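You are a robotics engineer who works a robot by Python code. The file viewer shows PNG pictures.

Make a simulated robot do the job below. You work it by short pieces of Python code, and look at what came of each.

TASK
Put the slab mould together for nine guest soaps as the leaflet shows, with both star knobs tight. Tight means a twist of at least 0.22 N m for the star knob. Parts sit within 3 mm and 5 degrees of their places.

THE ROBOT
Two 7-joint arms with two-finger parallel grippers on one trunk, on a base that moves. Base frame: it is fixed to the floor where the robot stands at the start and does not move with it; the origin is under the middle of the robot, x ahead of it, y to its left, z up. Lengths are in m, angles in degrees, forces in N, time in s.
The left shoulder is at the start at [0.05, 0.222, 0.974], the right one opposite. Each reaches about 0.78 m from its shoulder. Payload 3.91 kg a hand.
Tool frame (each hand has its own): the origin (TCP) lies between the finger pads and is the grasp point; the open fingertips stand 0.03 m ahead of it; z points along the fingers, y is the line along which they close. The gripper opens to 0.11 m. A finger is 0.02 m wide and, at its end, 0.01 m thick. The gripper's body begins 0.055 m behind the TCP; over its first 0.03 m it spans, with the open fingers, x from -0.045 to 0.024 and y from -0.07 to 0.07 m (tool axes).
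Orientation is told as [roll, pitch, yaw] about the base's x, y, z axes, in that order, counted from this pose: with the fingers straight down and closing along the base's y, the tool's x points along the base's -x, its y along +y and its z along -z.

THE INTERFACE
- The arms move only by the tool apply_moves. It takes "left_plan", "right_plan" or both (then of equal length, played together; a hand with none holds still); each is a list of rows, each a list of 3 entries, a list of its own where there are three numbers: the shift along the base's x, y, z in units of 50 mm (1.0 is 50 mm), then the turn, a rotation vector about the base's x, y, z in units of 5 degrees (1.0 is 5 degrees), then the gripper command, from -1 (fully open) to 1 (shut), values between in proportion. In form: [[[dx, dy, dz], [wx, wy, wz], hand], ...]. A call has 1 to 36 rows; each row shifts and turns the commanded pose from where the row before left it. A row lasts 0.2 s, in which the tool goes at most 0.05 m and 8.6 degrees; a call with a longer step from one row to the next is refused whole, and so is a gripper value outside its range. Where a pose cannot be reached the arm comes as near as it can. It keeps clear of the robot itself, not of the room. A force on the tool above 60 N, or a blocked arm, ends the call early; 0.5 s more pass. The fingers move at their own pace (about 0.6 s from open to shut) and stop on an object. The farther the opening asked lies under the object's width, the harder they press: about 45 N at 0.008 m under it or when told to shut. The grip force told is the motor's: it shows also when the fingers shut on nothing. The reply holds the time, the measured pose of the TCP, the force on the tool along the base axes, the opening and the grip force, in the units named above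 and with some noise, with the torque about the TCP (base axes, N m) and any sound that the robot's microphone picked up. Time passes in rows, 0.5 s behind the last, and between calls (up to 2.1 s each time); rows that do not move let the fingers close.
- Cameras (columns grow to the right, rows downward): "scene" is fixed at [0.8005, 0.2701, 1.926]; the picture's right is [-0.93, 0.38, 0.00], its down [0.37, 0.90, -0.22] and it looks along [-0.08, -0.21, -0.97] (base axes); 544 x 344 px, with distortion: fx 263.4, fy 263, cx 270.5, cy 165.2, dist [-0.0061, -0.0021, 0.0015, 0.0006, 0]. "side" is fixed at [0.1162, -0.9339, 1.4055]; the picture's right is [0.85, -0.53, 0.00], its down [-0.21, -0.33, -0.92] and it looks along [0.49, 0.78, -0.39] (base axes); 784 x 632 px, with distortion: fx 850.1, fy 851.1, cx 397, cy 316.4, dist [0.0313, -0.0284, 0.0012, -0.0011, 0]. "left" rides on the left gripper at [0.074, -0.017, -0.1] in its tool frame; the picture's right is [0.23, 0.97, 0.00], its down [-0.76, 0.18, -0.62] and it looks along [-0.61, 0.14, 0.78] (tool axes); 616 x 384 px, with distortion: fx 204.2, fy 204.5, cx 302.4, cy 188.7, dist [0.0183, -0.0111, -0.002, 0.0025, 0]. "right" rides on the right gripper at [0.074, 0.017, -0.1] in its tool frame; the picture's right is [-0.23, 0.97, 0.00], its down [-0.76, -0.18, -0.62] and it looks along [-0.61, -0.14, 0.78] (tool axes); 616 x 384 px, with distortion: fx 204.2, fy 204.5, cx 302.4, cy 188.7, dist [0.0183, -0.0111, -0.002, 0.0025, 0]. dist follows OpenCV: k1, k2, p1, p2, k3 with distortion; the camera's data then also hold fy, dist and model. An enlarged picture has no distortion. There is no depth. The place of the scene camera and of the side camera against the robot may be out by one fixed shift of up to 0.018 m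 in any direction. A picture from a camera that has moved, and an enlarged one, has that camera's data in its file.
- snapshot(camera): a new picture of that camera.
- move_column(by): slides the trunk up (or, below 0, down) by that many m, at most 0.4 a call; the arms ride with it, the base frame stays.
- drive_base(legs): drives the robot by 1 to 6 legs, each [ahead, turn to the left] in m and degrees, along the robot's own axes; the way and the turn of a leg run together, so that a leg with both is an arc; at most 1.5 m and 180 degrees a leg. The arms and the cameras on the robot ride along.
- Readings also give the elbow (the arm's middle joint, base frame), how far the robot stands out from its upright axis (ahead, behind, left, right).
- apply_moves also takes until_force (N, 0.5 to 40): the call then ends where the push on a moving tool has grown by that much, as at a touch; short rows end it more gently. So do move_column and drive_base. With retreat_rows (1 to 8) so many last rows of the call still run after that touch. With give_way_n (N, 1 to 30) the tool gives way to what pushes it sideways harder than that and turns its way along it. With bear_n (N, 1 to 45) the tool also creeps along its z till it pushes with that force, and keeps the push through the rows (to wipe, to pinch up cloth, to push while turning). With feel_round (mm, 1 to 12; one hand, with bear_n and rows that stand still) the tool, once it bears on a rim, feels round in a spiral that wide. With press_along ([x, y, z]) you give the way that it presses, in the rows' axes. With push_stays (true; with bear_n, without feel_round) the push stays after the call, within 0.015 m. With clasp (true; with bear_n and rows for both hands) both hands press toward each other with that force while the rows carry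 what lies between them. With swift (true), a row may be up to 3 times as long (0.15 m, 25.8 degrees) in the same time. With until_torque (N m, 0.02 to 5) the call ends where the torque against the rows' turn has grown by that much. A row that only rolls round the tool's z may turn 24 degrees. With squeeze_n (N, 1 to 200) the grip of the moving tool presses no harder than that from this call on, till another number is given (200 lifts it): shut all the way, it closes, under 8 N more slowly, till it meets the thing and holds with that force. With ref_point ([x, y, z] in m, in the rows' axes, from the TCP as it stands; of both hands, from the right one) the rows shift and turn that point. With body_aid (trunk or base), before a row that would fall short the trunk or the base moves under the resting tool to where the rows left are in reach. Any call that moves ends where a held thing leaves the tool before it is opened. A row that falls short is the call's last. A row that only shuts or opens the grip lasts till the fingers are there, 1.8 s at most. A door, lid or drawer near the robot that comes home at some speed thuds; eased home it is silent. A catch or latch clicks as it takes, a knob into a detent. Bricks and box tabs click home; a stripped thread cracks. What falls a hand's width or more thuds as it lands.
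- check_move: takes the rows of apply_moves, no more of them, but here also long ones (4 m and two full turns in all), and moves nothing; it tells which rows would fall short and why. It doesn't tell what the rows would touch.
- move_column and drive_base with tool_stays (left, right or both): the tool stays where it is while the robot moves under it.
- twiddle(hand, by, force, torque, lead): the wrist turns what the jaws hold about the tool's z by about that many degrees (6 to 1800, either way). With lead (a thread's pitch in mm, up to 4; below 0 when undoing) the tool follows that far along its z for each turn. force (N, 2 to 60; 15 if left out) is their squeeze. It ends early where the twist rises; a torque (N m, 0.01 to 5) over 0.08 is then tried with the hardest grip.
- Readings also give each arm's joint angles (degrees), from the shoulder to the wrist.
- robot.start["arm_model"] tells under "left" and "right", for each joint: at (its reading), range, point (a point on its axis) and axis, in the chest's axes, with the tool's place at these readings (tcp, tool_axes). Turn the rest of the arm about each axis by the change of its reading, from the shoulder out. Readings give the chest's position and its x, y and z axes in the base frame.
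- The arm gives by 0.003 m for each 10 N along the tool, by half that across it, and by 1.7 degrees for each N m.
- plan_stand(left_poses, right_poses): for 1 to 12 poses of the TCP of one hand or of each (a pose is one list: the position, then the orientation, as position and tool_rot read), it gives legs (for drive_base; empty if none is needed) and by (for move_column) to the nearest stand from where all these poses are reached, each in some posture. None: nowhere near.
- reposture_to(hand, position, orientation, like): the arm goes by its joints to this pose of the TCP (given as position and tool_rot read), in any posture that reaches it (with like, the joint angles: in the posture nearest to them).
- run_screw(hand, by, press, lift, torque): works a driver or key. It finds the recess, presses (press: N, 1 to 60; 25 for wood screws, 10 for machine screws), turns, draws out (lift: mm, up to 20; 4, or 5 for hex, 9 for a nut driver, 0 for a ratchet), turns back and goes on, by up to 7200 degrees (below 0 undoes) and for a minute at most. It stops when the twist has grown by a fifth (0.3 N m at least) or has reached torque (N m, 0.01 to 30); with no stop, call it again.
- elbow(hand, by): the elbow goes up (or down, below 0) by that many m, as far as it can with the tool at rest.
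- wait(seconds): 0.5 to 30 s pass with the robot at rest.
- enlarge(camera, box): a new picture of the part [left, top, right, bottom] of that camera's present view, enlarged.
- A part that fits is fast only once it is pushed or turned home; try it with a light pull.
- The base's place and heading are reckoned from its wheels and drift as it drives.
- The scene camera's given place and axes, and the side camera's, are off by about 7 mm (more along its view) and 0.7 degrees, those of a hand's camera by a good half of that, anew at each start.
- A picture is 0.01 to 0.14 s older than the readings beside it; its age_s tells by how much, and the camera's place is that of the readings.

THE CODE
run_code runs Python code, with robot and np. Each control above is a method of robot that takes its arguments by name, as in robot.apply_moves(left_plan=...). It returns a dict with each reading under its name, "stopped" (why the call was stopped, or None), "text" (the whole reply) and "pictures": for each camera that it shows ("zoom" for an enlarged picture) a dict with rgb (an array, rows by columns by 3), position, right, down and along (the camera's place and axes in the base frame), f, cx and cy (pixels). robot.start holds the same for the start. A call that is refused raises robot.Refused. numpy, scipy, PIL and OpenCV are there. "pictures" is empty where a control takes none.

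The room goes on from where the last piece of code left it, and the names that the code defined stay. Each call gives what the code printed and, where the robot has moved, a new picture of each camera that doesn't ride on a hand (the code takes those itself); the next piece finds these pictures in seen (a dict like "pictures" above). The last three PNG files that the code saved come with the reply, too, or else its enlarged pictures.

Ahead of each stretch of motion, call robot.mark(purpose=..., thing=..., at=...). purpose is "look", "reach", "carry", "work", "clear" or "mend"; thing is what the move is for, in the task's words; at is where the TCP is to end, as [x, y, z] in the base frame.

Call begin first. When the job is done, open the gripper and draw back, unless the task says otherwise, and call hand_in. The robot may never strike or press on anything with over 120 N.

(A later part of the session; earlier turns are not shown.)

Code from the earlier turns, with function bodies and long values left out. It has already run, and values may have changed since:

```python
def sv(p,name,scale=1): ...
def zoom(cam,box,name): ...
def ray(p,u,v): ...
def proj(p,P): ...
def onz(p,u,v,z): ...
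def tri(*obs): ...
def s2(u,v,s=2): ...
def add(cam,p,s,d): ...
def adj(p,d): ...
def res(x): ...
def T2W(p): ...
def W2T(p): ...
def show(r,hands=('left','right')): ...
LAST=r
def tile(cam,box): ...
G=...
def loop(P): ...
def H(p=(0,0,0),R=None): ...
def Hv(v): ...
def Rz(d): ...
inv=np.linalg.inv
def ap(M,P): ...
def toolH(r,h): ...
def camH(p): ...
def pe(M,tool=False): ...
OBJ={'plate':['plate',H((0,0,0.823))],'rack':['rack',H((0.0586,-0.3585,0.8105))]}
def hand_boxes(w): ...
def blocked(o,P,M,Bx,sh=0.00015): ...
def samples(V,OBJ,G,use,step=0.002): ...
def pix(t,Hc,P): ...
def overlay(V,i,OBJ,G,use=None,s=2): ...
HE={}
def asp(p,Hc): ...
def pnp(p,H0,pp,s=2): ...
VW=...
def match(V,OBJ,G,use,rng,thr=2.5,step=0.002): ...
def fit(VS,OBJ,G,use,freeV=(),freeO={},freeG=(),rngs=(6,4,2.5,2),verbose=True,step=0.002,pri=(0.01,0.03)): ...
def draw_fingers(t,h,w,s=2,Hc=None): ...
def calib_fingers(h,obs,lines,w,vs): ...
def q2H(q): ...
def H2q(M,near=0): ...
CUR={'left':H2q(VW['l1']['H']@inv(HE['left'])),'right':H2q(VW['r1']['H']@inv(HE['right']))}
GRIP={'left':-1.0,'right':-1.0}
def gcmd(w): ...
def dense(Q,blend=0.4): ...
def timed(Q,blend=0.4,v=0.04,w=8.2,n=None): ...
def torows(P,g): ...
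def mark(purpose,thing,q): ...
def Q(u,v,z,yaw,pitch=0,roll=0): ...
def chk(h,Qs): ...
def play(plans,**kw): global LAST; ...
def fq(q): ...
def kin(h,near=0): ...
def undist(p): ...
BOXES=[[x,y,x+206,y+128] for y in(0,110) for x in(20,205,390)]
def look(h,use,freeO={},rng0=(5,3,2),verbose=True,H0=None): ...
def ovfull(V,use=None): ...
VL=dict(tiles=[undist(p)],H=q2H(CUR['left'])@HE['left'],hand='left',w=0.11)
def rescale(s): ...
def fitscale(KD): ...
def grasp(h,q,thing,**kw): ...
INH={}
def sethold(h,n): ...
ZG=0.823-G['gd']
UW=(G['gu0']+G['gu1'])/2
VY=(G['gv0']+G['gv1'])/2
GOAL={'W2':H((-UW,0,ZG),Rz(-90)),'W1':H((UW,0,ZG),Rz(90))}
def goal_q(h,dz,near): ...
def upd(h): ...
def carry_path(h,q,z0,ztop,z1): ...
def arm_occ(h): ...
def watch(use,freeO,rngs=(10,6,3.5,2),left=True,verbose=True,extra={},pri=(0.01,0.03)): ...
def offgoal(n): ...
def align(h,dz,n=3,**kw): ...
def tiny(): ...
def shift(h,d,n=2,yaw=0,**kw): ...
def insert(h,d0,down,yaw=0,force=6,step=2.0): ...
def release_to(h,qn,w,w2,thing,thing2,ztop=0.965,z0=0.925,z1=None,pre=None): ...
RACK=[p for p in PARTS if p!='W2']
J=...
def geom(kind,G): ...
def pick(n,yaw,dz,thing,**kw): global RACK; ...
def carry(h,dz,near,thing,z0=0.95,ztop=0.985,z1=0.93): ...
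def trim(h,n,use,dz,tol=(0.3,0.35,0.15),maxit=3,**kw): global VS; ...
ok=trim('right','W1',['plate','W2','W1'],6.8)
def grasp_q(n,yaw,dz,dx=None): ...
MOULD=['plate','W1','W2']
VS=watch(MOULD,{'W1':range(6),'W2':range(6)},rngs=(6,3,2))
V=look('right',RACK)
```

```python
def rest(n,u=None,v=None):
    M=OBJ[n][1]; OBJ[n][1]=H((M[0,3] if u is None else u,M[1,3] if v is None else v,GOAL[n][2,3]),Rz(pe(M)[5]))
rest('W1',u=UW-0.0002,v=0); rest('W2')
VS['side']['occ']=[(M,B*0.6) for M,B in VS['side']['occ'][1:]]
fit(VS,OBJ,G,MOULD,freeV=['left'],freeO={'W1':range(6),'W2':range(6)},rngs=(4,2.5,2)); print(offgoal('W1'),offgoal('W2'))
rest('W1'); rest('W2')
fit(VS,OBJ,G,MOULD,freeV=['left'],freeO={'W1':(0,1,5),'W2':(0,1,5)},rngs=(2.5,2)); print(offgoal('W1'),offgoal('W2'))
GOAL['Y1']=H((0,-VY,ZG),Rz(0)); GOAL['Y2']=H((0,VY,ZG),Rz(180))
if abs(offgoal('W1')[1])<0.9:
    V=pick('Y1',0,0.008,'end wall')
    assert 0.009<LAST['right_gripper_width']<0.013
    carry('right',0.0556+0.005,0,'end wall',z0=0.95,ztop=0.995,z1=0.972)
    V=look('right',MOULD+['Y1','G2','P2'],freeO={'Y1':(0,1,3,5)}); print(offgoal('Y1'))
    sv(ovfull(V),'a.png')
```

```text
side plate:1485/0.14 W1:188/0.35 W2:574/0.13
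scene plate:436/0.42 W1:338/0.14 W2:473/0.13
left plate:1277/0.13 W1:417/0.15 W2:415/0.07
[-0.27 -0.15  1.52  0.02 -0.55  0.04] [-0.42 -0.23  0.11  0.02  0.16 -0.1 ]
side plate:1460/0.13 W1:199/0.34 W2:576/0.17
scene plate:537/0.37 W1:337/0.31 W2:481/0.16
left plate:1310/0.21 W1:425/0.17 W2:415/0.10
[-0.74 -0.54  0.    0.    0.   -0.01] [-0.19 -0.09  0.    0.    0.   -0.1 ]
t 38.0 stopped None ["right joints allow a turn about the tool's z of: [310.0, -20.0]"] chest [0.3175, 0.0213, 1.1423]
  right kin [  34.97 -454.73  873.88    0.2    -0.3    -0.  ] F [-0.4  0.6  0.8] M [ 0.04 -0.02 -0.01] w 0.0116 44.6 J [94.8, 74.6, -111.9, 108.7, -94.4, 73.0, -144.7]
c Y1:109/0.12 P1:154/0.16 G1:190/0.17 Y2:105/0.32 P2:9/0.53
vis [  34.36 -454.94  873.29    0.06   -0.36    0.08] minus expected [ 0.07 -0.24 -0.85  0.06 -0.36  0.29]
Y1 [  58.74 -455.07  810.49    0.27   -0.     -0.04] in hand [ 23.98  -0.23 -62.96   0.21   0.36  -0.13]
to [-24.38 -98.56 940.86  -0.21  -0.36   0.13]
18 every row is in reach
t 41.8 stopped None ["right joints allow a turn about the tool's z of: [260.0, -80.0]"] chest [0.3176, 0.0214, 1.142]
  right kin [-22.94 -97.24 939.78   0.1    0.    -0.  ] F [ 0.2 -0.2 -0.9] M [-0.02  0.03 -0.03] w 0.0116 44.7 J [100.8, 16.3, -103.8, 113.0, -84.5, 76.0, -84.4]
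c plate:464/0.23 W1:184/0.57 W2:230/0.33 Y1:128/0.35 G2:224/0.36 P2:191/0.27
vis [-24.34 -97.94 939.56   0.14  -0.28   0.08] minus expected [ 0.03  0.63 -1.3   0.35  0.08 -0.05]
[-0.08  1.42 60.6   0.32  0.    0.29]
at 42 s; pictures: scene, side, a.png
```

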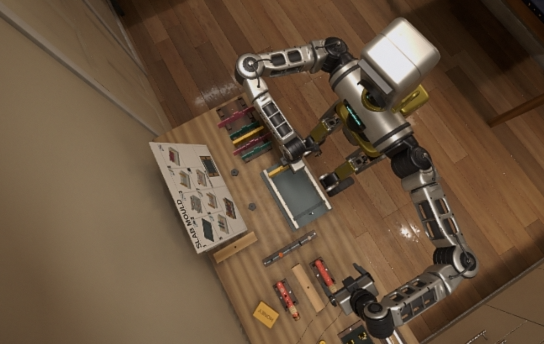

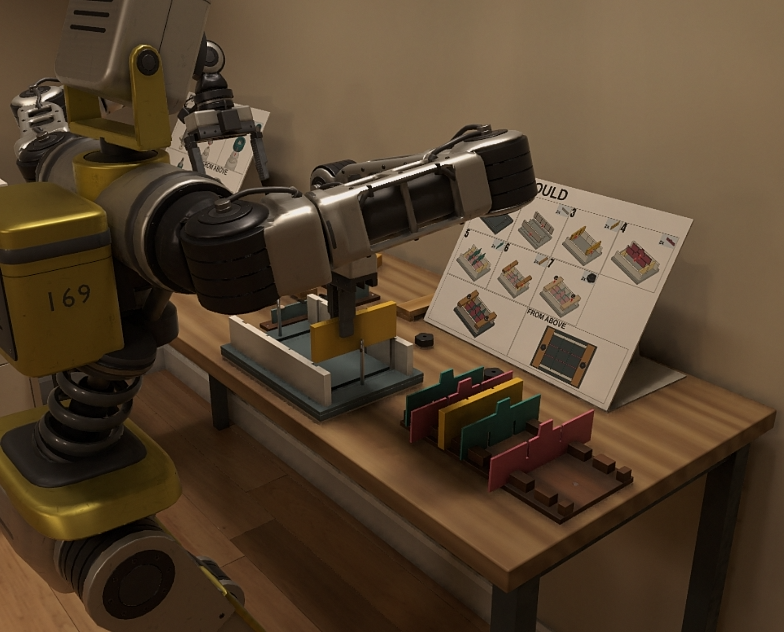

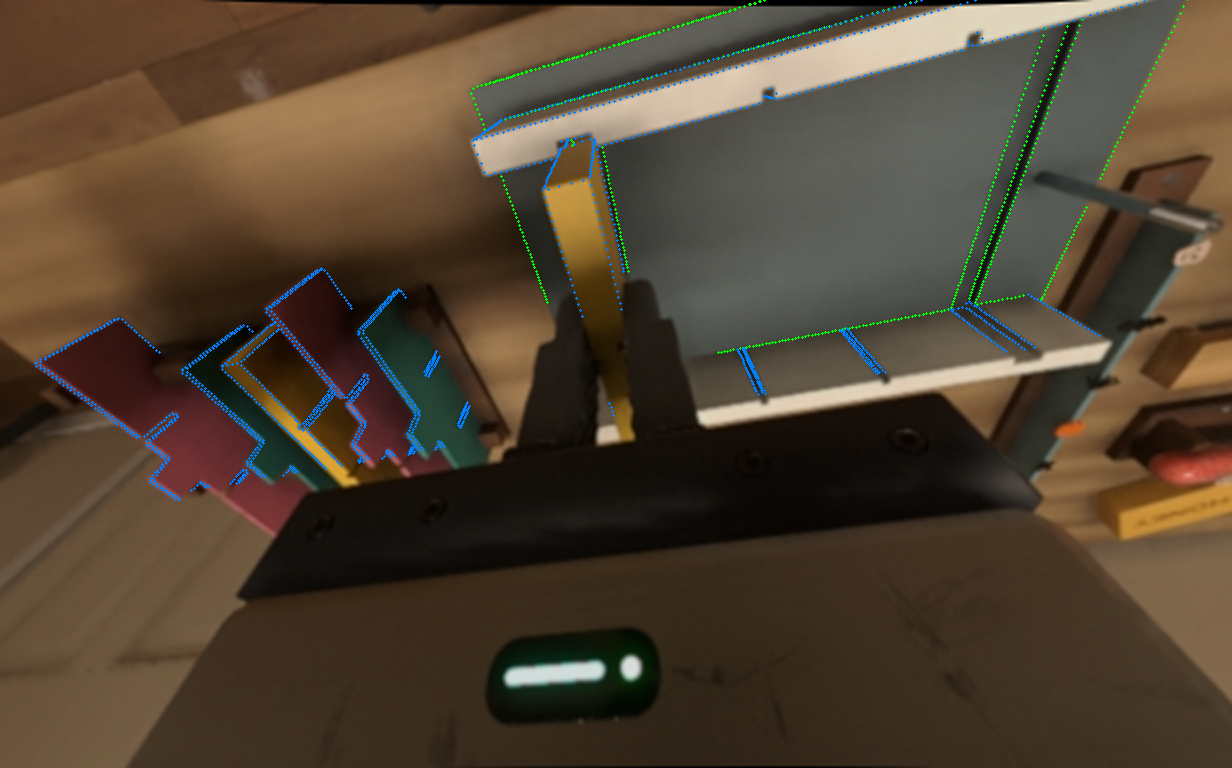

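```python
arm_occ0=arm_occ
def arm_occ(h):
    o=arm_occ0(h); return [o[0]]+[(M,B*[0.75,0.75,1]) for M,B in o[1:]]
VS=watch(MOULD+['Y1','G2','P2'],{'W1':range(6),'W2':range(6),'Y1':range(6)},rngs=(8,5,3,2),extra={'right':V})
CUR['right']=H2q(V['H']@inv(HE['right']),0)
sv(overlay(VS['side'],1,OBJ,G,s=1.6),'a.png')
```

```text
side plate:1288/0.16 W1:384/0.26 W2:548/0.15 Y1:495/0.17 G2:33/0.26
scene plate:412/0.44 W1:326/0.32 W2:307/0.14 Y1:108/0.36 G2:35/0.20
left plate:1296/0.20 W1:411/0.16 W2:390/0.09 Y1:78/0.12 G2:7/0.05
right plate:463/0.21 W1:185/0.29 W2:226/0.24 Y1:128/0.23 G2:222/0.29 P2:191/0.25
W1 [ 76.1   -0.23 817.65  -0.36   0.01  90.03] off goal [-0.39 -0.23  0.19 -0.01 -0.36  0.03]
W2 [-76.72   0.03 817.49  -0.05   0.04 -90.08] off goal [-0.23  0.03  0.04  0.04  0.05 -0.08]
Y1 [ -0.14 -97.76 877.14   0.4    0.18  -0.11] off goal [-0.14  1.22 59.68  0.4   0.18 -0.11]
at 42 s; pictures: a.png
```

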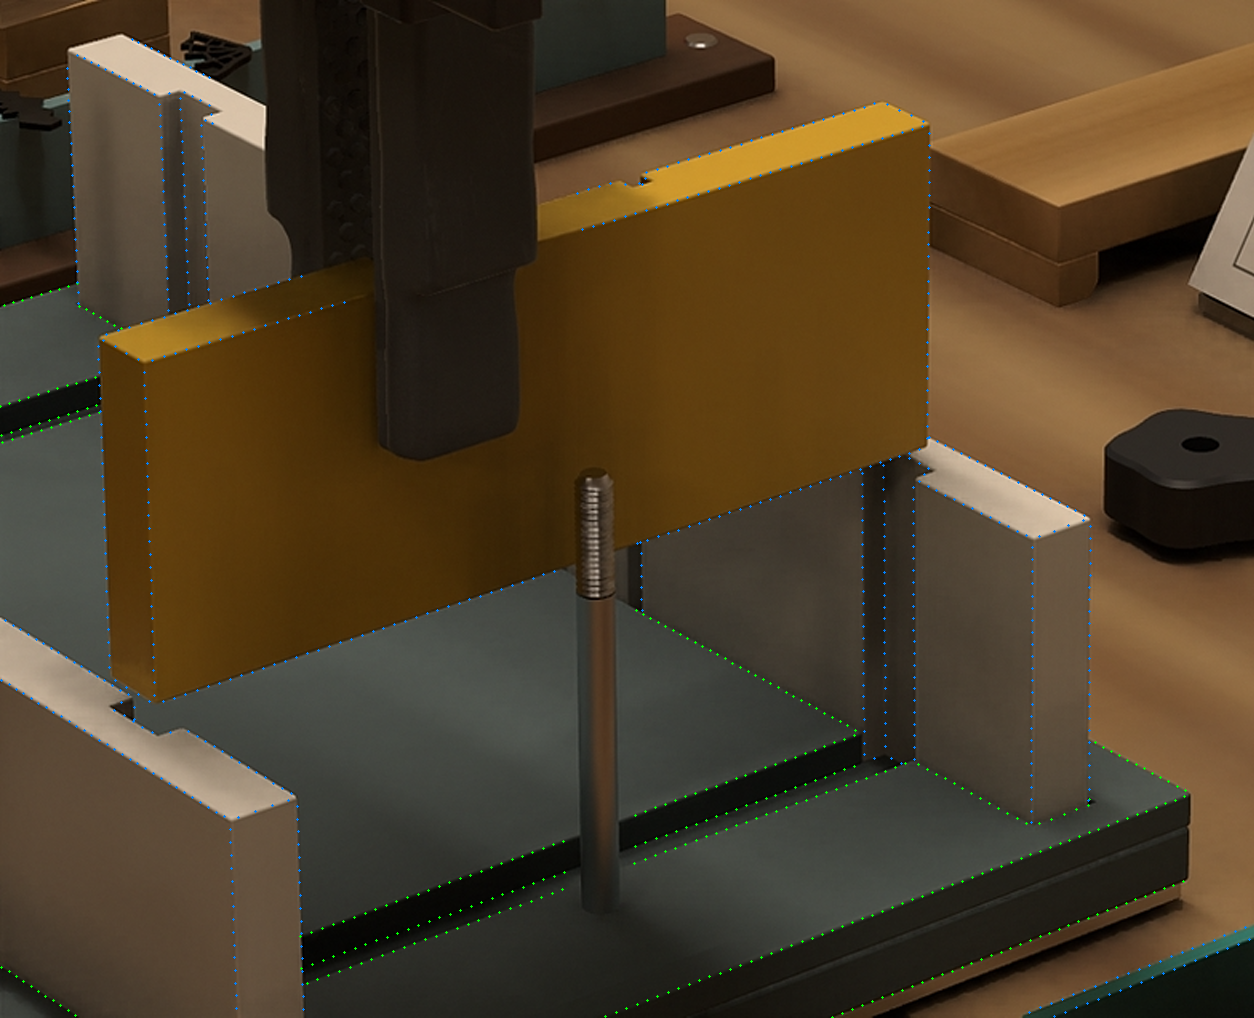

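```python
def mouth(n,walls,xs,yb,yaw0,z):
    P=[]
    for w in walls:
        c=[ap(OBJ[w][1],[s*xs,yb,G[OBJ[w][0]+'h']]) for s in(-1,1)]
        P.append(min(c,key=lambda p:np.linalg.norm(p[:2]-NOMG[n][:2,3])))
    m=(P[0]+P[1])/2; d=P[1]-P[0]; a=np.degrees(np.arctan2(d[1],d[0])); a+=180*round((yaw0-a)/180)
    GOAL[n]=H((m[0],m[1],z),Rz(a)); print('mouth',n,pe(GOAL[n]),'play',round((np.linalg.norm(d[:2])-2*G[OBJ[n][0]+'L'])*1000,2))
NOMG=dict(GOAL)
def see(n,free=None,rngs=(6,3.5,2),verbose=False,h='right'):
    global VS,V
    use=MOULD+[n]+[p for p in RACK if p in('G2','P2')]
    V=dict(tiles=[tile(h,b) for b in BOXES],H=q2H(CUR[h])@HE[h],hand=h,w=LAST[h+'_gripper_width'])
    V['full']=undist(robot.snapshot(camera=h)['pictures'][h]); Vc=dict(V,tiles=[V['full']])
    fit({'c':Vc},OBJ,G,[u for u in use if u!=n],freeV=['c'],rngs=(4,2.5),verbose=False); V['H']=Vc['H']
    fit({'c':V},OBJ,G,[u for u in use if u!=n],freeV=['c'],rngs=(4,),verbose=False)
    OBJ[n][1]=V['H']@inv(HE[h])@INH[h][1]
    VS=watch(use,{**(free or {}),n:range(6)},rngs=rngs,extra={h:V},verbose=verbose)
    CUR[h]=H2q(V['H']@inv(HE[h]),CUR[h][5]); INH[h]=(n,inv(q2H(CUR[h]))@OBJ[n][1])
def trim(h,n,dz,tol=(0.3,0.3,0.18),maxit=3):
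    for i in range(maxit+1):
        o=offgoal(n)
        if abs(o[0])<=tol[0] and abs(o[1])<=tol[1] and abs(o[5])<=tol[2] and o[2]<dz+2: return True
        if i==maxit: return False
        shift(h,[-o[0],-o[1],min(0,dz-o[2])],yaw=-o[5] if abs(o[5])>tol[2]*0.7 else 0,n=2); see(n)
mouth('Y1',['W2','W1'],(G['Ww0']+G['Ww1'])/2,G['Wt']-G['Wwd'],0,ZG)
ok=trim('right','Y1',55.6+1.4); print(ok)
if ok:
    o=offgoal('Y1'); insert('right',[-o[0],-o[1],-0.3],o[2]-0.3-8,force=4,step=4)
    see('Y1',free={'W1':range(6),'W2':range(6)},rngs=(8,5,3,2),verbose=True)
sv(VS['side']['tiles'][1],'a.png')
```

```text
mouth Y1 [ -0.49 -99.05 817.46   0.     0.    -0.08] play 1.1
t 42.4 stopped None ["right joints allow a turn about the tool's z of: [260.0, -80.0]"] chest [0.3176, 0.0213, 1.142]
  right kin [ -24.87 -100.31  938.78    0.2     0.      0.1 ] F [-0.2 -0.4 -0.9] M [0.02 0.01 0.  ] w 0.0116 44.3 J [100.7, 16.5, -103.9, 113.3, -84.7, 75.9, -84.3]
Y1 [ -0.67 -99.   875.78   0.42   0.19  -0.1 ] off goal [-0.18  0.05 58.32  0.42  0.19 -0.02]
True
t 45.6 stopped None ["right joints allow a turn about the tool's z of: [250.0, -80.0]"] chest [0.3176, 0.0214, 1.1415]
  right kin [-24.73 -99.32 888.68   0.1    0.    -0.  ] F [ 0.6  0.6 -0.7] M [-0.01 -0.01 -0.03] w 0.0116 45.6 J [96.2, 15.0, -109.5, 111.9, -91.1, 71.0, -83.1]
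side plate:1099/0.15 W1:227/0.26 W2:548/0.14 Y1:337/0.17 G2:33/0.27
scene plate:271/0.56 W1:327/0.18 W2:301/0.13 Y1:49/0.09 G2:35/0.21
left plate:1099/0.20 W1:419/0.15 W2:356/0.08 Y1:115/0.36 P2:3/0.62 G2:15/0.19
right plate:373/0.22 W2:207/0.32 Y1:83/0.25 P2:143/0.25 G2:119/0.31
W1 [ 76.07  -0.75 817.89  -0.41  -0.09  90.02] off goal [-0.42 -0.75  0.43  0.09 -0.41  0.02]
W2 [-77.11  -0.34 817.5   -0.07   0.05 -89.92] off goal [-0.62 -0.34  0.05  0.05  0.07  0.08]
Y1 [ -0.97 -99.36 824.97   0.43   0.2   -0.02] off goal [-0.47 -0.31  7.52  0.43  0.2   0.05]
at 46 s; pictures: scene, side, a.png
```

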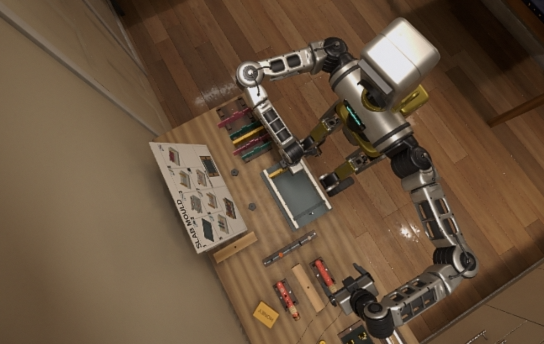

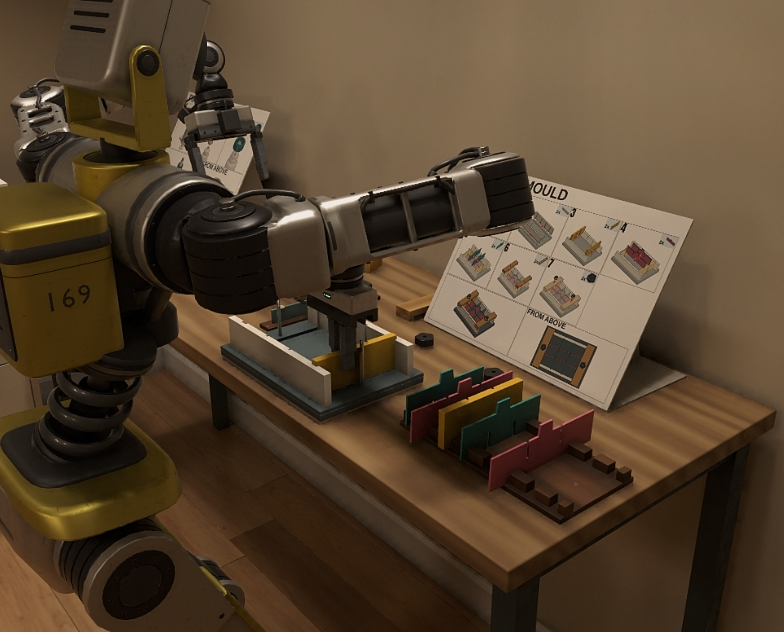

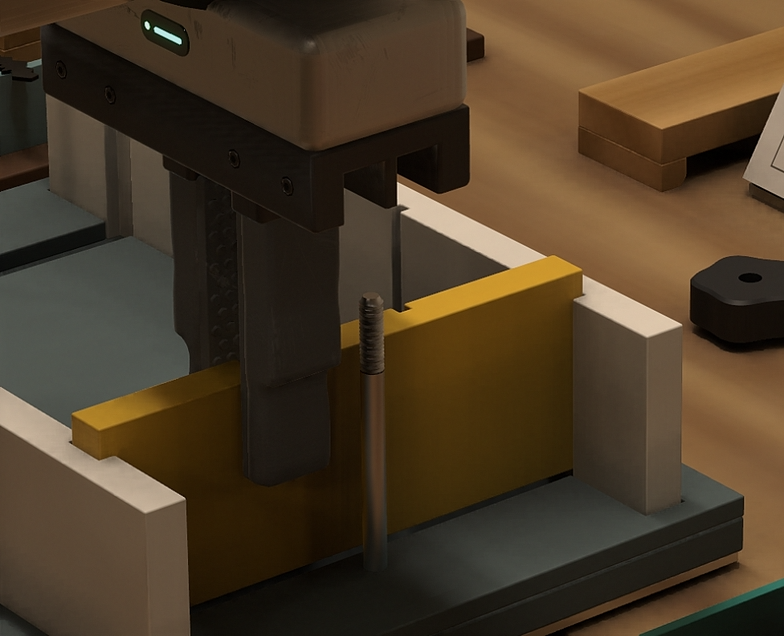

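```python
GOAL['Y1']=NOMG['Y1']
insert('right',[0.7,0.55,-0.8],7.2,force=6)
see('Y1',free={'W1':range(6),'W2':range(6)},rngs=(6,4,2.5,2))
sv(VS['side']['tiles'][1],'a.png',0.7)
```

```text
t 46.9 stopped None ["right joints allow a turn about the tool's z of: [250.0, -80.0]"] chest [0.3175, 0.0213, 1.1416]
  right kin [-24.42 -99.26 881.28   0.2   -0.1   -0.  ] F [-0.7  0.1 -0.1] M [-0.   -0.08  0.01] w 0.0116 44.9 J [95.3, 14.7, -110.2, 111.3, -92.1, 70.5, -83.0]
W1 [ 76.15  -0.58 818.08  -0.26  -0.16  90.05] off goal [-0.35 -0.58  0.63  0.16 -0.26  0.05]
W2 [-77.11  -0.22 817.5   -0.08   0.04 -89.92] off goal [-0.62 -0.22  0.04  0.04  0.08  0.08]
Y1 [  0.13 -98.67 817.63   0.42   0.15  -0.03] off goal [ 0.13  0.3   0.17  0.42  0.15 -0.03]
at 47 s; pictures: scene, side, a.png
```

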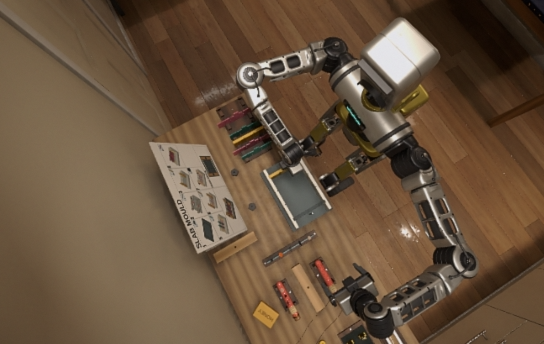

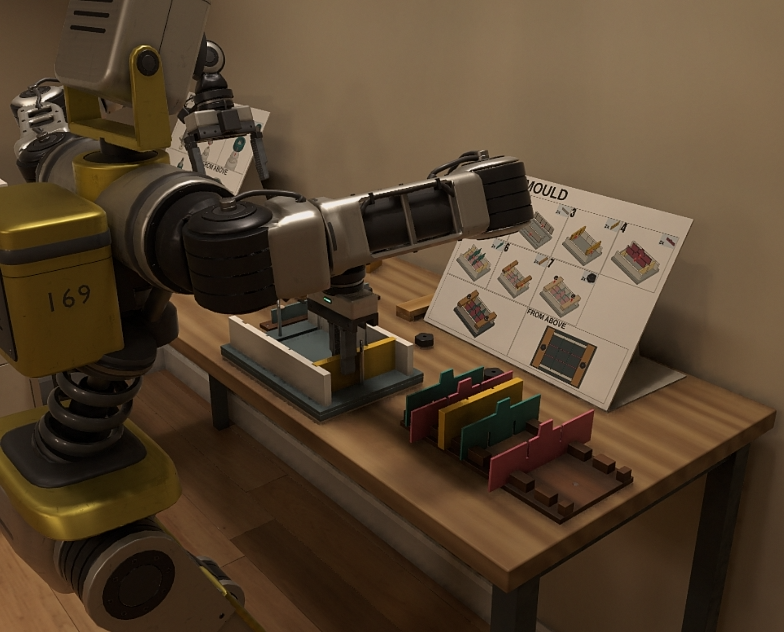

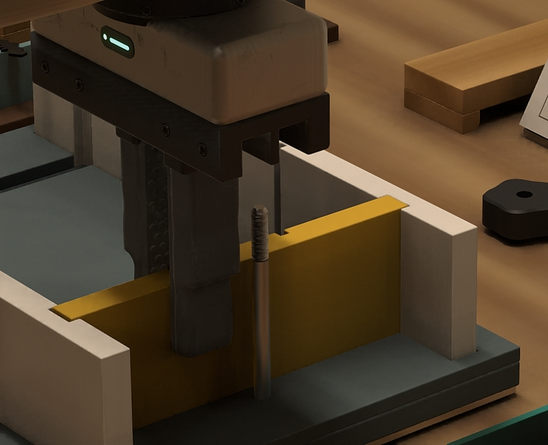

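```python
release_to('right',grasp_q('Y2',0,0.043),0.024,0.026,'end wall','second end wall',z0=0.935)
MOULD.append('Y1')
V=look('right',RACK+['plate'])
V=pick('Y2',0,0.008,'second end wall')
assert 0.009<LAST['right_gripper_width']<0.013
carry('right',0.0556+0.005,-180,'second end wall',z0=0.95,ztop=0.995,z1=0.972)
see('Y2',free={'W1':range(6),'W2':range(6),'Y1':range(6)},rngs=(8,5,3,2),verbose=True)
sv(ovfull(V),'a.png',0.7); sv(overlay(VS['left'],0,OBJ,G,s=1.5),'b.png')
```

```text
t 47.6 stopped None ["right joints allow a turn about the tool's z of: [250.0, -80.0]"] chest [0.3175, 0.0213, 1.1415]
  right kin [-24.77 -99.61 881.38   0.2   -0.2   -0.  ] F [ 0.1  0.7 -0.2] M [-0.01 -0.01 -0.02] w 0.0244 0.2 J [95.4, 14.7, -110.2, 111.5, -92.2, 70.4, -82.9]
t 50.5 stopped None ["right joints allow a turn about the tool's z of: [290.0, -50.0]"] chest [0.318, 0.0214, 1.1404]
  right kin [  33.24 -307.16  908.38   -0.1     0.1    -0.4 ] F [0.2 0.5 1.3] M [ 0.01 -0.01  0.01] w 0.0244 0.1 J [100.7, 53.6, -112.3, 116.5, -90.3, 75.0, -117.1]
c P1:282/0.23 G1:117/0.19 Y2:176/0.14 P2:165/0.29 G2:383/0.27 plate:210/0.14
vis [  34.71 -306.85  906.98   -0.17   -0.02   -0.38] minus expected [-0.14 -0.26 -2.12 -0.17 -0.02 -0.16]
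t 52.0 stopped None ["right joints allow a turn about the tool's z of: [290.0, -50.0]"] chest [0.3179, 0.0213, 1.1408]
  right kin [  34.37 -306.21  876.18    0.      0.1    -0.5 ] F [-1.  -0.9  0.3] M [ 0.01 -0.01  0.01] w 0.0112 45.6 J [96.5, 52.6, -113.8, 115.0, -94.3, 71.5, -116.4]
c P1:185/0.21 G1:128/0.15 Y2:112/0.12 P2:160/0.30 G2:261/0.26 plate:182/0.11
vis [  35.   -306.56  875.32   -0.16   -0.01   -0.43] minus expected [ 0.15  0.03  1.22 -0.16 -0.01 -0.21]
Y2 [  58.93 -306.93  810.44    0.06   -0.     -0.17] in hand [ 23.92  -0.01 -64.88   0.22   0.01   0.26]
to [  23.93   98.61  942.93   -0.22   -0.01 -180.26]
29 every row is in reach
t 58.1 stopped None ["right joints allow a turn about the tool's z of: [90.0, -250.0]"] chest [0.3158, 0.0217, 1.1411]
  right kin [  23.39  100.54  945.28    0.2     0.3  -180.1 ] F [-0.4  0.6 -0.7] M [-0.   -0.02 -0.01] w 0.0112 44.9 J [96.7, -23.4, -101.3, 58.3, -77.6, 81.6, 81.0]
side plate:1235/0.17 W1:823/0.18 W2:498/0.15 Y1:300/0.18 Y2:131/0.17 G2:33/0.04
scene plate:91/0.58 W1:249/0.38 Y1:76/0.11 G2:35/0.20
left plate:887/0.14 W1:273/0.12 W2:154/0.10 Y1:9/0.08 Y2:238/0.20 G2:8/0.09
right plate:331/0.11 W1:328/0.15 W2:147/0.20 Y1:296/0.23 Y2:130/0.30
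W1 [ 76.14  -0.65 817.58  -0.21   0.02  90.04] off goal [-0.36 -0.65  0.12 -0.02 -0.21  0.04]
W2 [-77.1   -0.23 817.52  -0.04   0.02 -89.96] off goal [-0.61 -0.23  0.07  0.02  0.04  0.04]
Y1 [  0.25 -98.84 817.41   0.07  -0.04  -0.09] off goal [ 0.25  0.13 -0.05  0.07 -0.04 -0.09]
Y2 [   0.48   98.9   879.66    0.39    0.2  -179.8 ] off goal [ 0.48 -0.08 62.2  -0.39 -0.2   0.2 ]
at 58 s; pictures: scene, side, a.png, b.png
```

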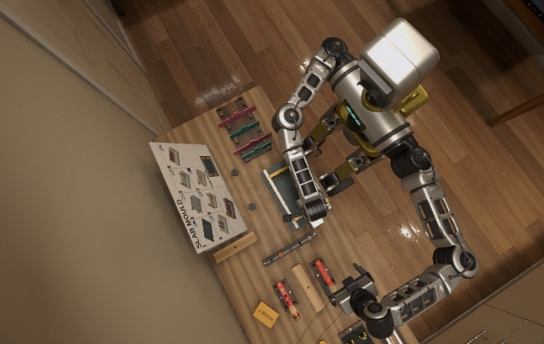

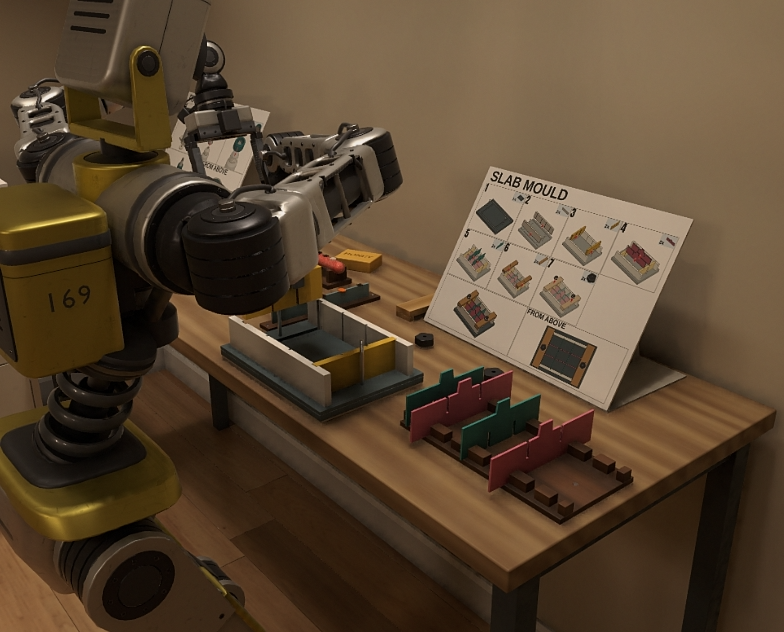

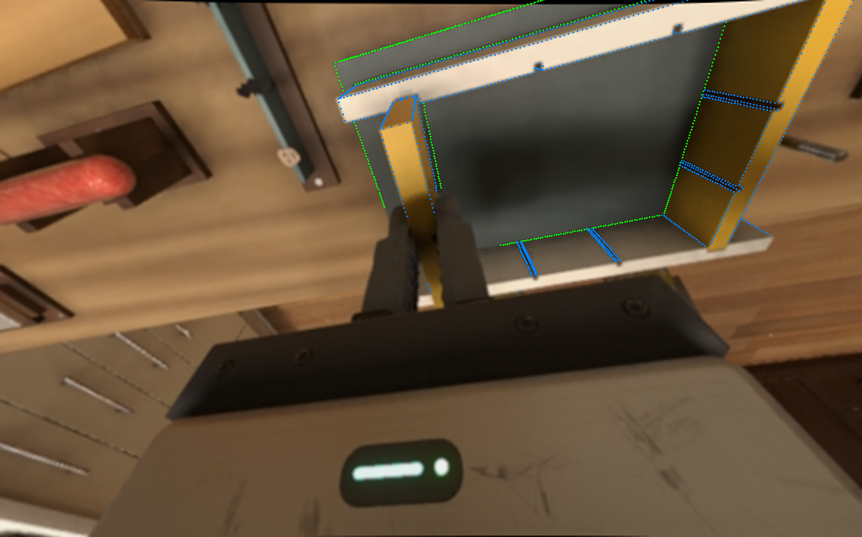

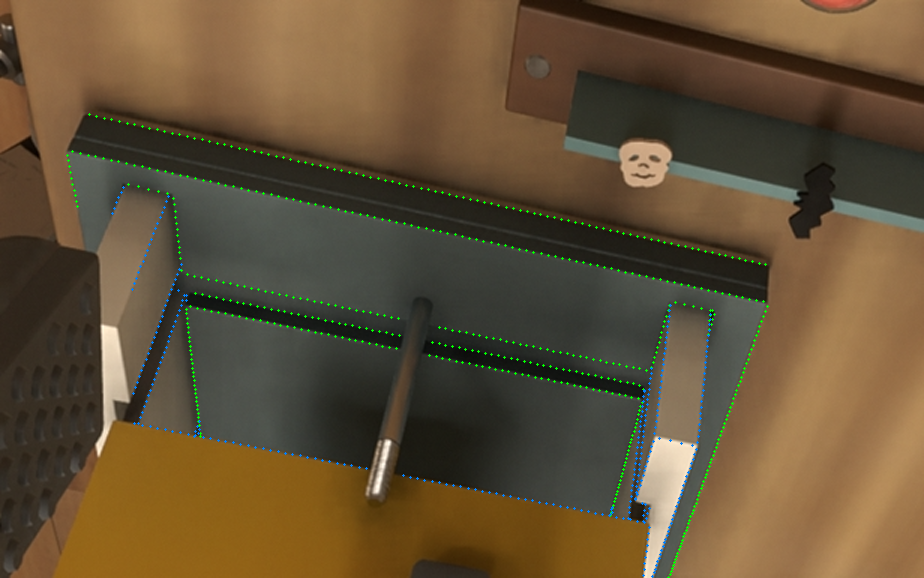

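```python
mouth('Y2',['W2','W1'],(G['Ww0']+G['Ww1'])/2,G['Wt']-G['Wwd'],180,ZG)
ok=trim('right','Y2',55.6+1.4); print(ok)
if ok:
    o=offgoal('Y2'); insert('right',[-o[0],-o[1],-0.3],o[2]-0.3-8,force=4,step=4)
    GOAL['Y2']=NOMG['Y2']
    see('Y2',free={'W1':range(6),'W2':range(6)},rngs=(8,5,3,2))
sv(VS['left']['tiles'][0],'a.png')
```

```text
mouth Y2 [ -0.64  98.5  817.46   0.     0.   179.85] play 1.49
t 59.0 stopped None ["right joints allow a turn about the tool's z of: [90.0, -250.0]"] chest [0.3158, 0.0216, 1.1412]
  right kin [  23.08   98.26  938.18    0.1     0.4  -180.4 ] F [ 0.1  0.1 -1.3] M [-0.01 -0.02  0.01] w 0.0112 45.3 J [96.2, -23.2, -102.0, 58.8, -77.9, 80.8, 81.7]
Y2 [ -0.08  98.18 873.45   0.34   0.24 179.72] off goal [ 0.56 -0.32 55.99 -0.34 -0.24 -0.14]
t 59.7 stopped None ["right joints allow a turn about the tool's z of: [90.0, -250.0]"] chest [0.3157, 0.0216, 1.1412]
  right kin [  21.72   99.45  938.18    0.1     0.4  -180.4 ] F [ 0.  -0.4 -1.4] M [-0.   -0.02 -0.02] w 0.0112 44.6 J [96.2, -23.1, -102.0, 59.3, -77.9, 80.8, 82.0]
Y2 [ -1.9   98.29 873.11   0.31   0.26 179.8 ] off goal [-1.26 -0.21 55.65 -0.31 -0.26 -0.05]
t 60.6 stopped None ["right joints allow a turn about the tool's z of: [90.0, -250.0]"] chest [0.3158, 0.0216, 1.1412]
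  right kin [  22.79   99.1   938.98    0.1     0.3  -180.5 ] F [-0.5  1.3 -0.2] M [-0.   -0.02 -0.05] w 0.0112 45.1 J [96.2, -23.3, -101.9, 58.7, -77.9, 80.9, 81.6]
Y2 [ -0.15  98.39 873.02   0.35   0.24 179.77] off goal [ 0.48 -0.1  55.56 -0.35 -0.24 -0.08]
False
at 61 s; pictures: scene, side, a.png
```

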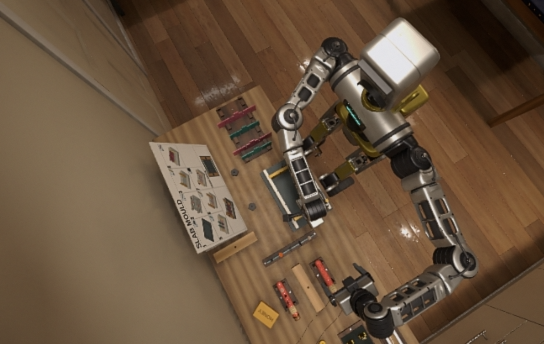

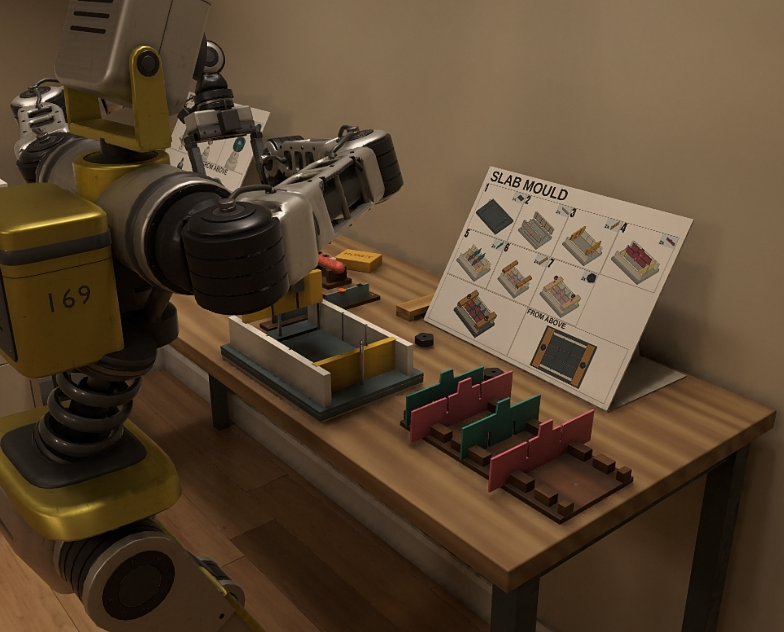

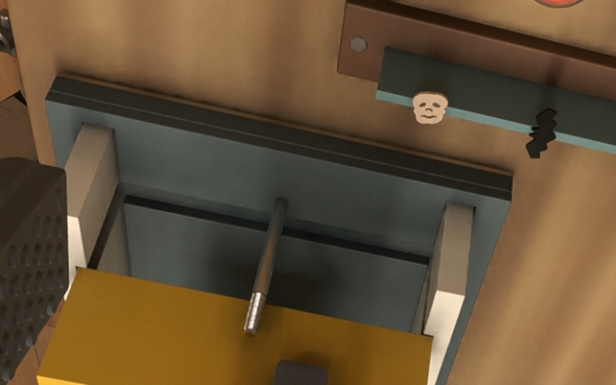

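```python
o=offgoal('Y2'); insert('right',[0,0.05,-1],o[2]-1-8,force=4,step=4)
GOAL['Y2']=NOMG['Y2']
see('Y2',free={'W1':range(6),'W2':range(6)},rngs=(8,5,3,2))
sv(VS['left']['tiles'][0],'a.png')
```

```text
t 63.7 stopped None ["right joints allow a turn about the tool's z of: [90.0, -250.0]"] chest [0.3183, 0.0215, 1.1402]
  right kin [  23.28   98.23  889.98    0.2     0.1  -180.3 ] F [-0.5  2.  -1.4] M [ 0.16 -0.02  0.01] w 0.0112 45.1 J [87.8, -23.6, -101.9, 56.7, -85.7, 79.8, 81.2]
W1 [ 76.31  -0.96 817.6   -0.17   0.05  89.85] off goal [-0.18 -0.96  0.15 -0.05 -0.17 -0.15]
W2 [-76.86   0.15 817.35  -0.     0.07 -89.91] off goal [-0.37  0.15 -0.1   0.07  0.    0.09]
Y2 [  0.27  98.25 825.13   0.25  -0.03 179.89] off goal [ 0.27 -0.72  7.67 -0.25  0.03 -0.11]
at 64 s; pictures: scene, side, a.png
```

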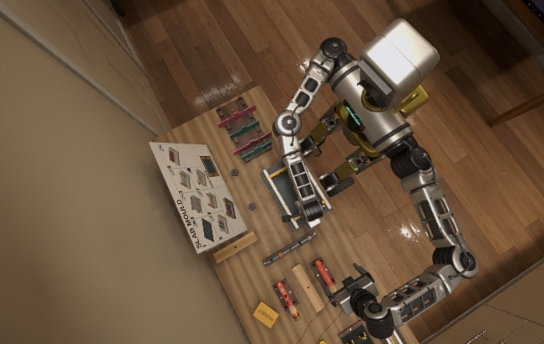

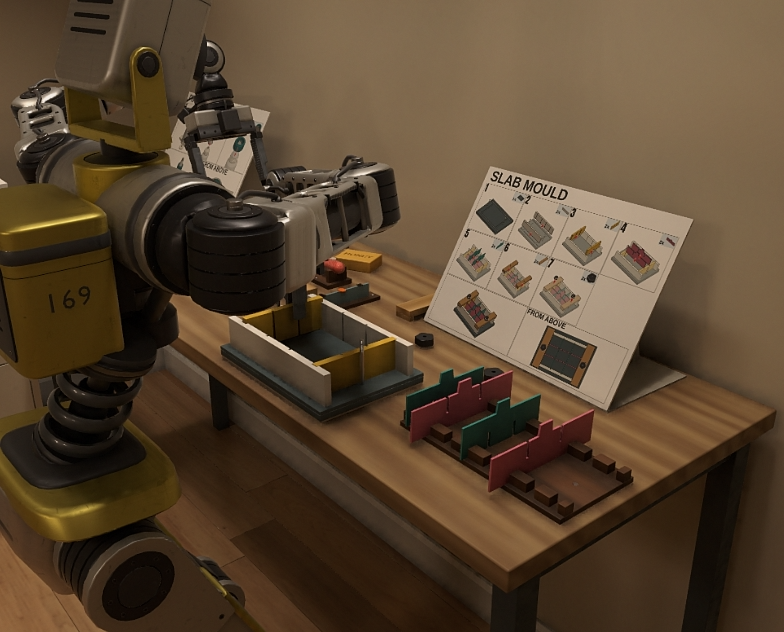

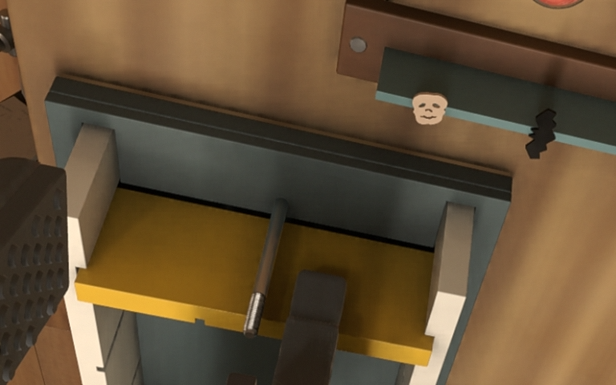

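```python
insert('right',[0,1.2,-0.5],7.7,force=6)
see('Y2',free={'W1':range(6),'W2':range(6),'Y1':range(6)},rngs=(6,4,2.5,2))
sv(VS['left']['tiles'][0],'a.png')
```

```text
t 65.0 stopped None ["right joints allow a turn about the tool's z of: [90.0, -250.0]"] chest [0.3165, 0.0204, 1.1418]
  right kin [  22.2    99.99  882.68    0.3     0.   -180.3 ] F [ 1.3 -0.6 -1.4] M [0.01 0.01 0.02] w 0.0112 45.1 J [83.2, -23.7, -97.9, 55.4, -92.4, 82.6, 80.9]
W1 [ 76.28  -0.47 817.65  -0.17   0.05  89.84] off goal [-0.21 -0.47  0.2  -0.05 -0.17 -0.16]
W2 [-76.97   0.82 817.47  -0.02   0.1  -89.87] off goal [-0.47  0.82  0.01  0.1   0.03  0.13]
Y1 [  0.02 -98.89 817.47   0.18   0.05   0.03] off goal [0.02 0.08 0.01 0.18 0.05 0.03]
Y2 [ -0.27  99.   817.47   0.49  -0.   179.87] off goal [-0.27  0.03  0.01 -0.49  0.   -0.13]
at 65 s; pictures: scene, side, a.png
```

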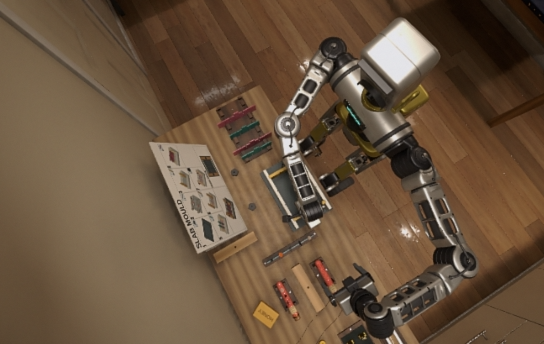

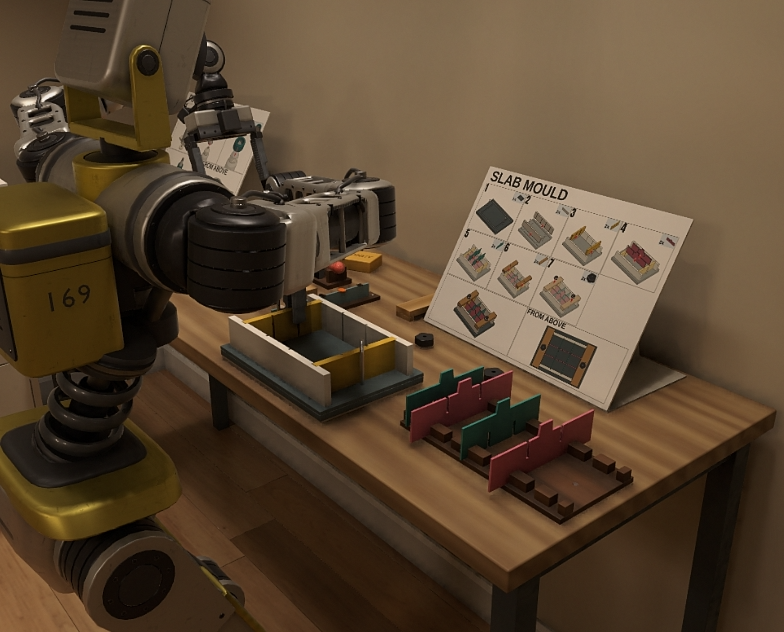

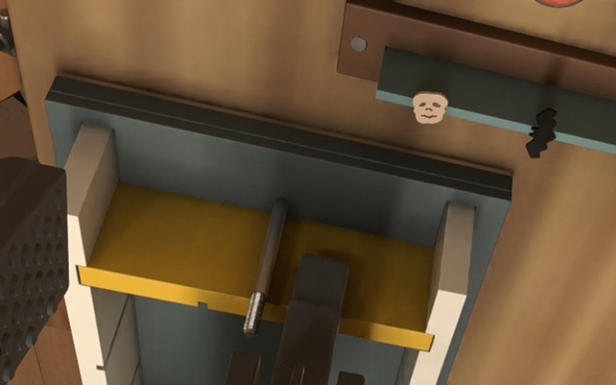

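```python
release_to('right',grasp_q('P2',-180,0.042),0.024,0.018,'second end wall','pink divider strip',z0=0.935)
MOULD.append('Y2')
V=look('right',RACK+MOULD)
UP=(G['Yn0']+G['Yn1'])/2; VG=(G['Wn0']+G['Wn1'])/2
NOMG['P2']=H((UP,0,0.823),Rz(90)); NOMG['P1']=H((-UP,0,0.823),Rz(-90))
mouth('P2',['Y1','Y2'],UP,G['Yt']-G['Ynd'],90,0.823)
V=pick('P2',-180,0.010,'pink divider strip')
sv(ovfull(V),'b.png',0.6)
assert 0.0003<LAST['right_gripper_width']<0.004
carry('right',0.0501+0.005,-90,'pink divider strip',z0=0.965,ztop=1.0,z1=0.98)
see('P2',free={'Y1':range(6),'Y2':range(6)},rngs=(8,5,3,2),verbose=True)
sv(ovfull(V),'a.png',0.7); sv(overlay(VS['side'],1,OBJ,G,s=1.5),'c.png')
```

```text
t 65.6 stopped None ["right joints allow a turn about the tool's z of: [90.0, -250.0]"] chest [0.3165, 0.0204, 1.1418]
  right kin [  22.21  100.09  882.68    0.3     0.   -180.3 ] F [-0.2 -0.6  0.2] M [0.   0.01 0.  ] w 0.0244 0.1 J [83.2, -23.7, -98.0, 55.4, -92.3, 82.6, 80.9]
t 69.2 stopped None ["right joints allow a turn about the tool's z of: [110.0, -230.0]"] chest [0.3165, 0.0204, 1.1418]
  right kin [  57.33 -269.25  915.98    0.2     0.2  -180.2 ] F [-0.   0.5 -0.5] M [ 0.02 -0.    0.  ] w 0.0183 0.1 J [86.8, 47.1, -93.9, 110.4, -94.5, 85.0, 64.7]
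c P1:244/0.24 G1:373/0.20 P2:144/0.23 G2:134/0.36 plate:608/0.16 W1:138/1.97 Y1:70/0.12 Y2:43/1.16
vis [  60.04 -270.52  915.78    0.11    0.11 -180.21] minus expected [ 1.01 -0.49 -0.43  0.11  0.11  0.01]
mouth P2 [ 23.89   0.19 823.     0.     0.    90.1 ] play 1.68
t 70.8 stopped None ["right joints allow a turn about the tool's z of: [110.0, -230.0]"] chest [0.3165, 0.0204, 1.1418]
  right kin [  57.07 -269.72  884.78    0.     -0.1  -180.2 ] F [-0.3  0.1  0.2] M [0.02 0.02 0.02] w 0.0019 44.9 J [83.2, 46.6, -95.5, 109.3, -97.9, 81.8, 64.6]
c P1:185/0.27 G1:226/0.25 P2:106/0.22 G2:187/0.36 plate:436/0.20
vis [  58.79 -270.05  884.31   -0.     -0.19 -180.2 ] minus expected [-0.23 -0.02  0.09 -0.   -0.19  0.02]
P2 [  59.15 -269.86  810.51   -0.1     0.     -0.08] in hand [  -0.59   -0.19  -73.8    -0.1    -0.19 -179.88]
to [ 24.2   -0.16 951.9   -0.1   -0.19 -90.02]
18 every row is in reach
t 74.6 stopped None ["right joints allow a turn about the tool's z of: [170.0, -170.0]"] chest [0.3166, 0.0205, 1.1415]
  right kin [ 21.98   0.62 952.48  -0.1    0.1  -89.9 ] F [-0.4  0.5 -0.8] M [-0.01  0.02 -0.04] w 0.0019 45.1 J [89.8, -1.3, -90.6, 85.8, -90.0, 89.2, -2.1]
side plate:962/0.16 W1:299/0.21 W2:523/0.13 Y1:303/0.11 Y2:304/0.15 P2:385/0.23 G2:33/0.27
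scene plate:202/0.61 W1:139/0.42 W2:142/0.13 Y1:14/0.10 Y2:7/0.41 G2:35/0.20
left plate:719/0.13 W1:370/0.17 W2:318/0.13 Y1:114/0.18 Y2:236/0.17 P2:152/0.19 G2:20/0.12
right plate:349/0.22 W1:249/0.22 W2:455/0.19 Y1:7/0.19 Y2:187/0.14 P2:151/0.29
Y1 [  0.29 -98.44 817.28   0.38  -0.05  -0.14] off goal [ 0.29  0.53 -0.18  0.38 -0.05 -0.14]
Y2 [ -0.05  99.45 817.41  -0.24   0.07 179.88] off goal [-0.05  0.48 -0.04  0.24 -0.07 -0.12]
P2 [ 22.27   1.14 877.73  -0.11  -0.2   90.19] off goal [-1.62  0.95 54.73  0.2  -0.11  0.09]
at 75 s; pictures: scene, side, b.png, a.png, c.png
```

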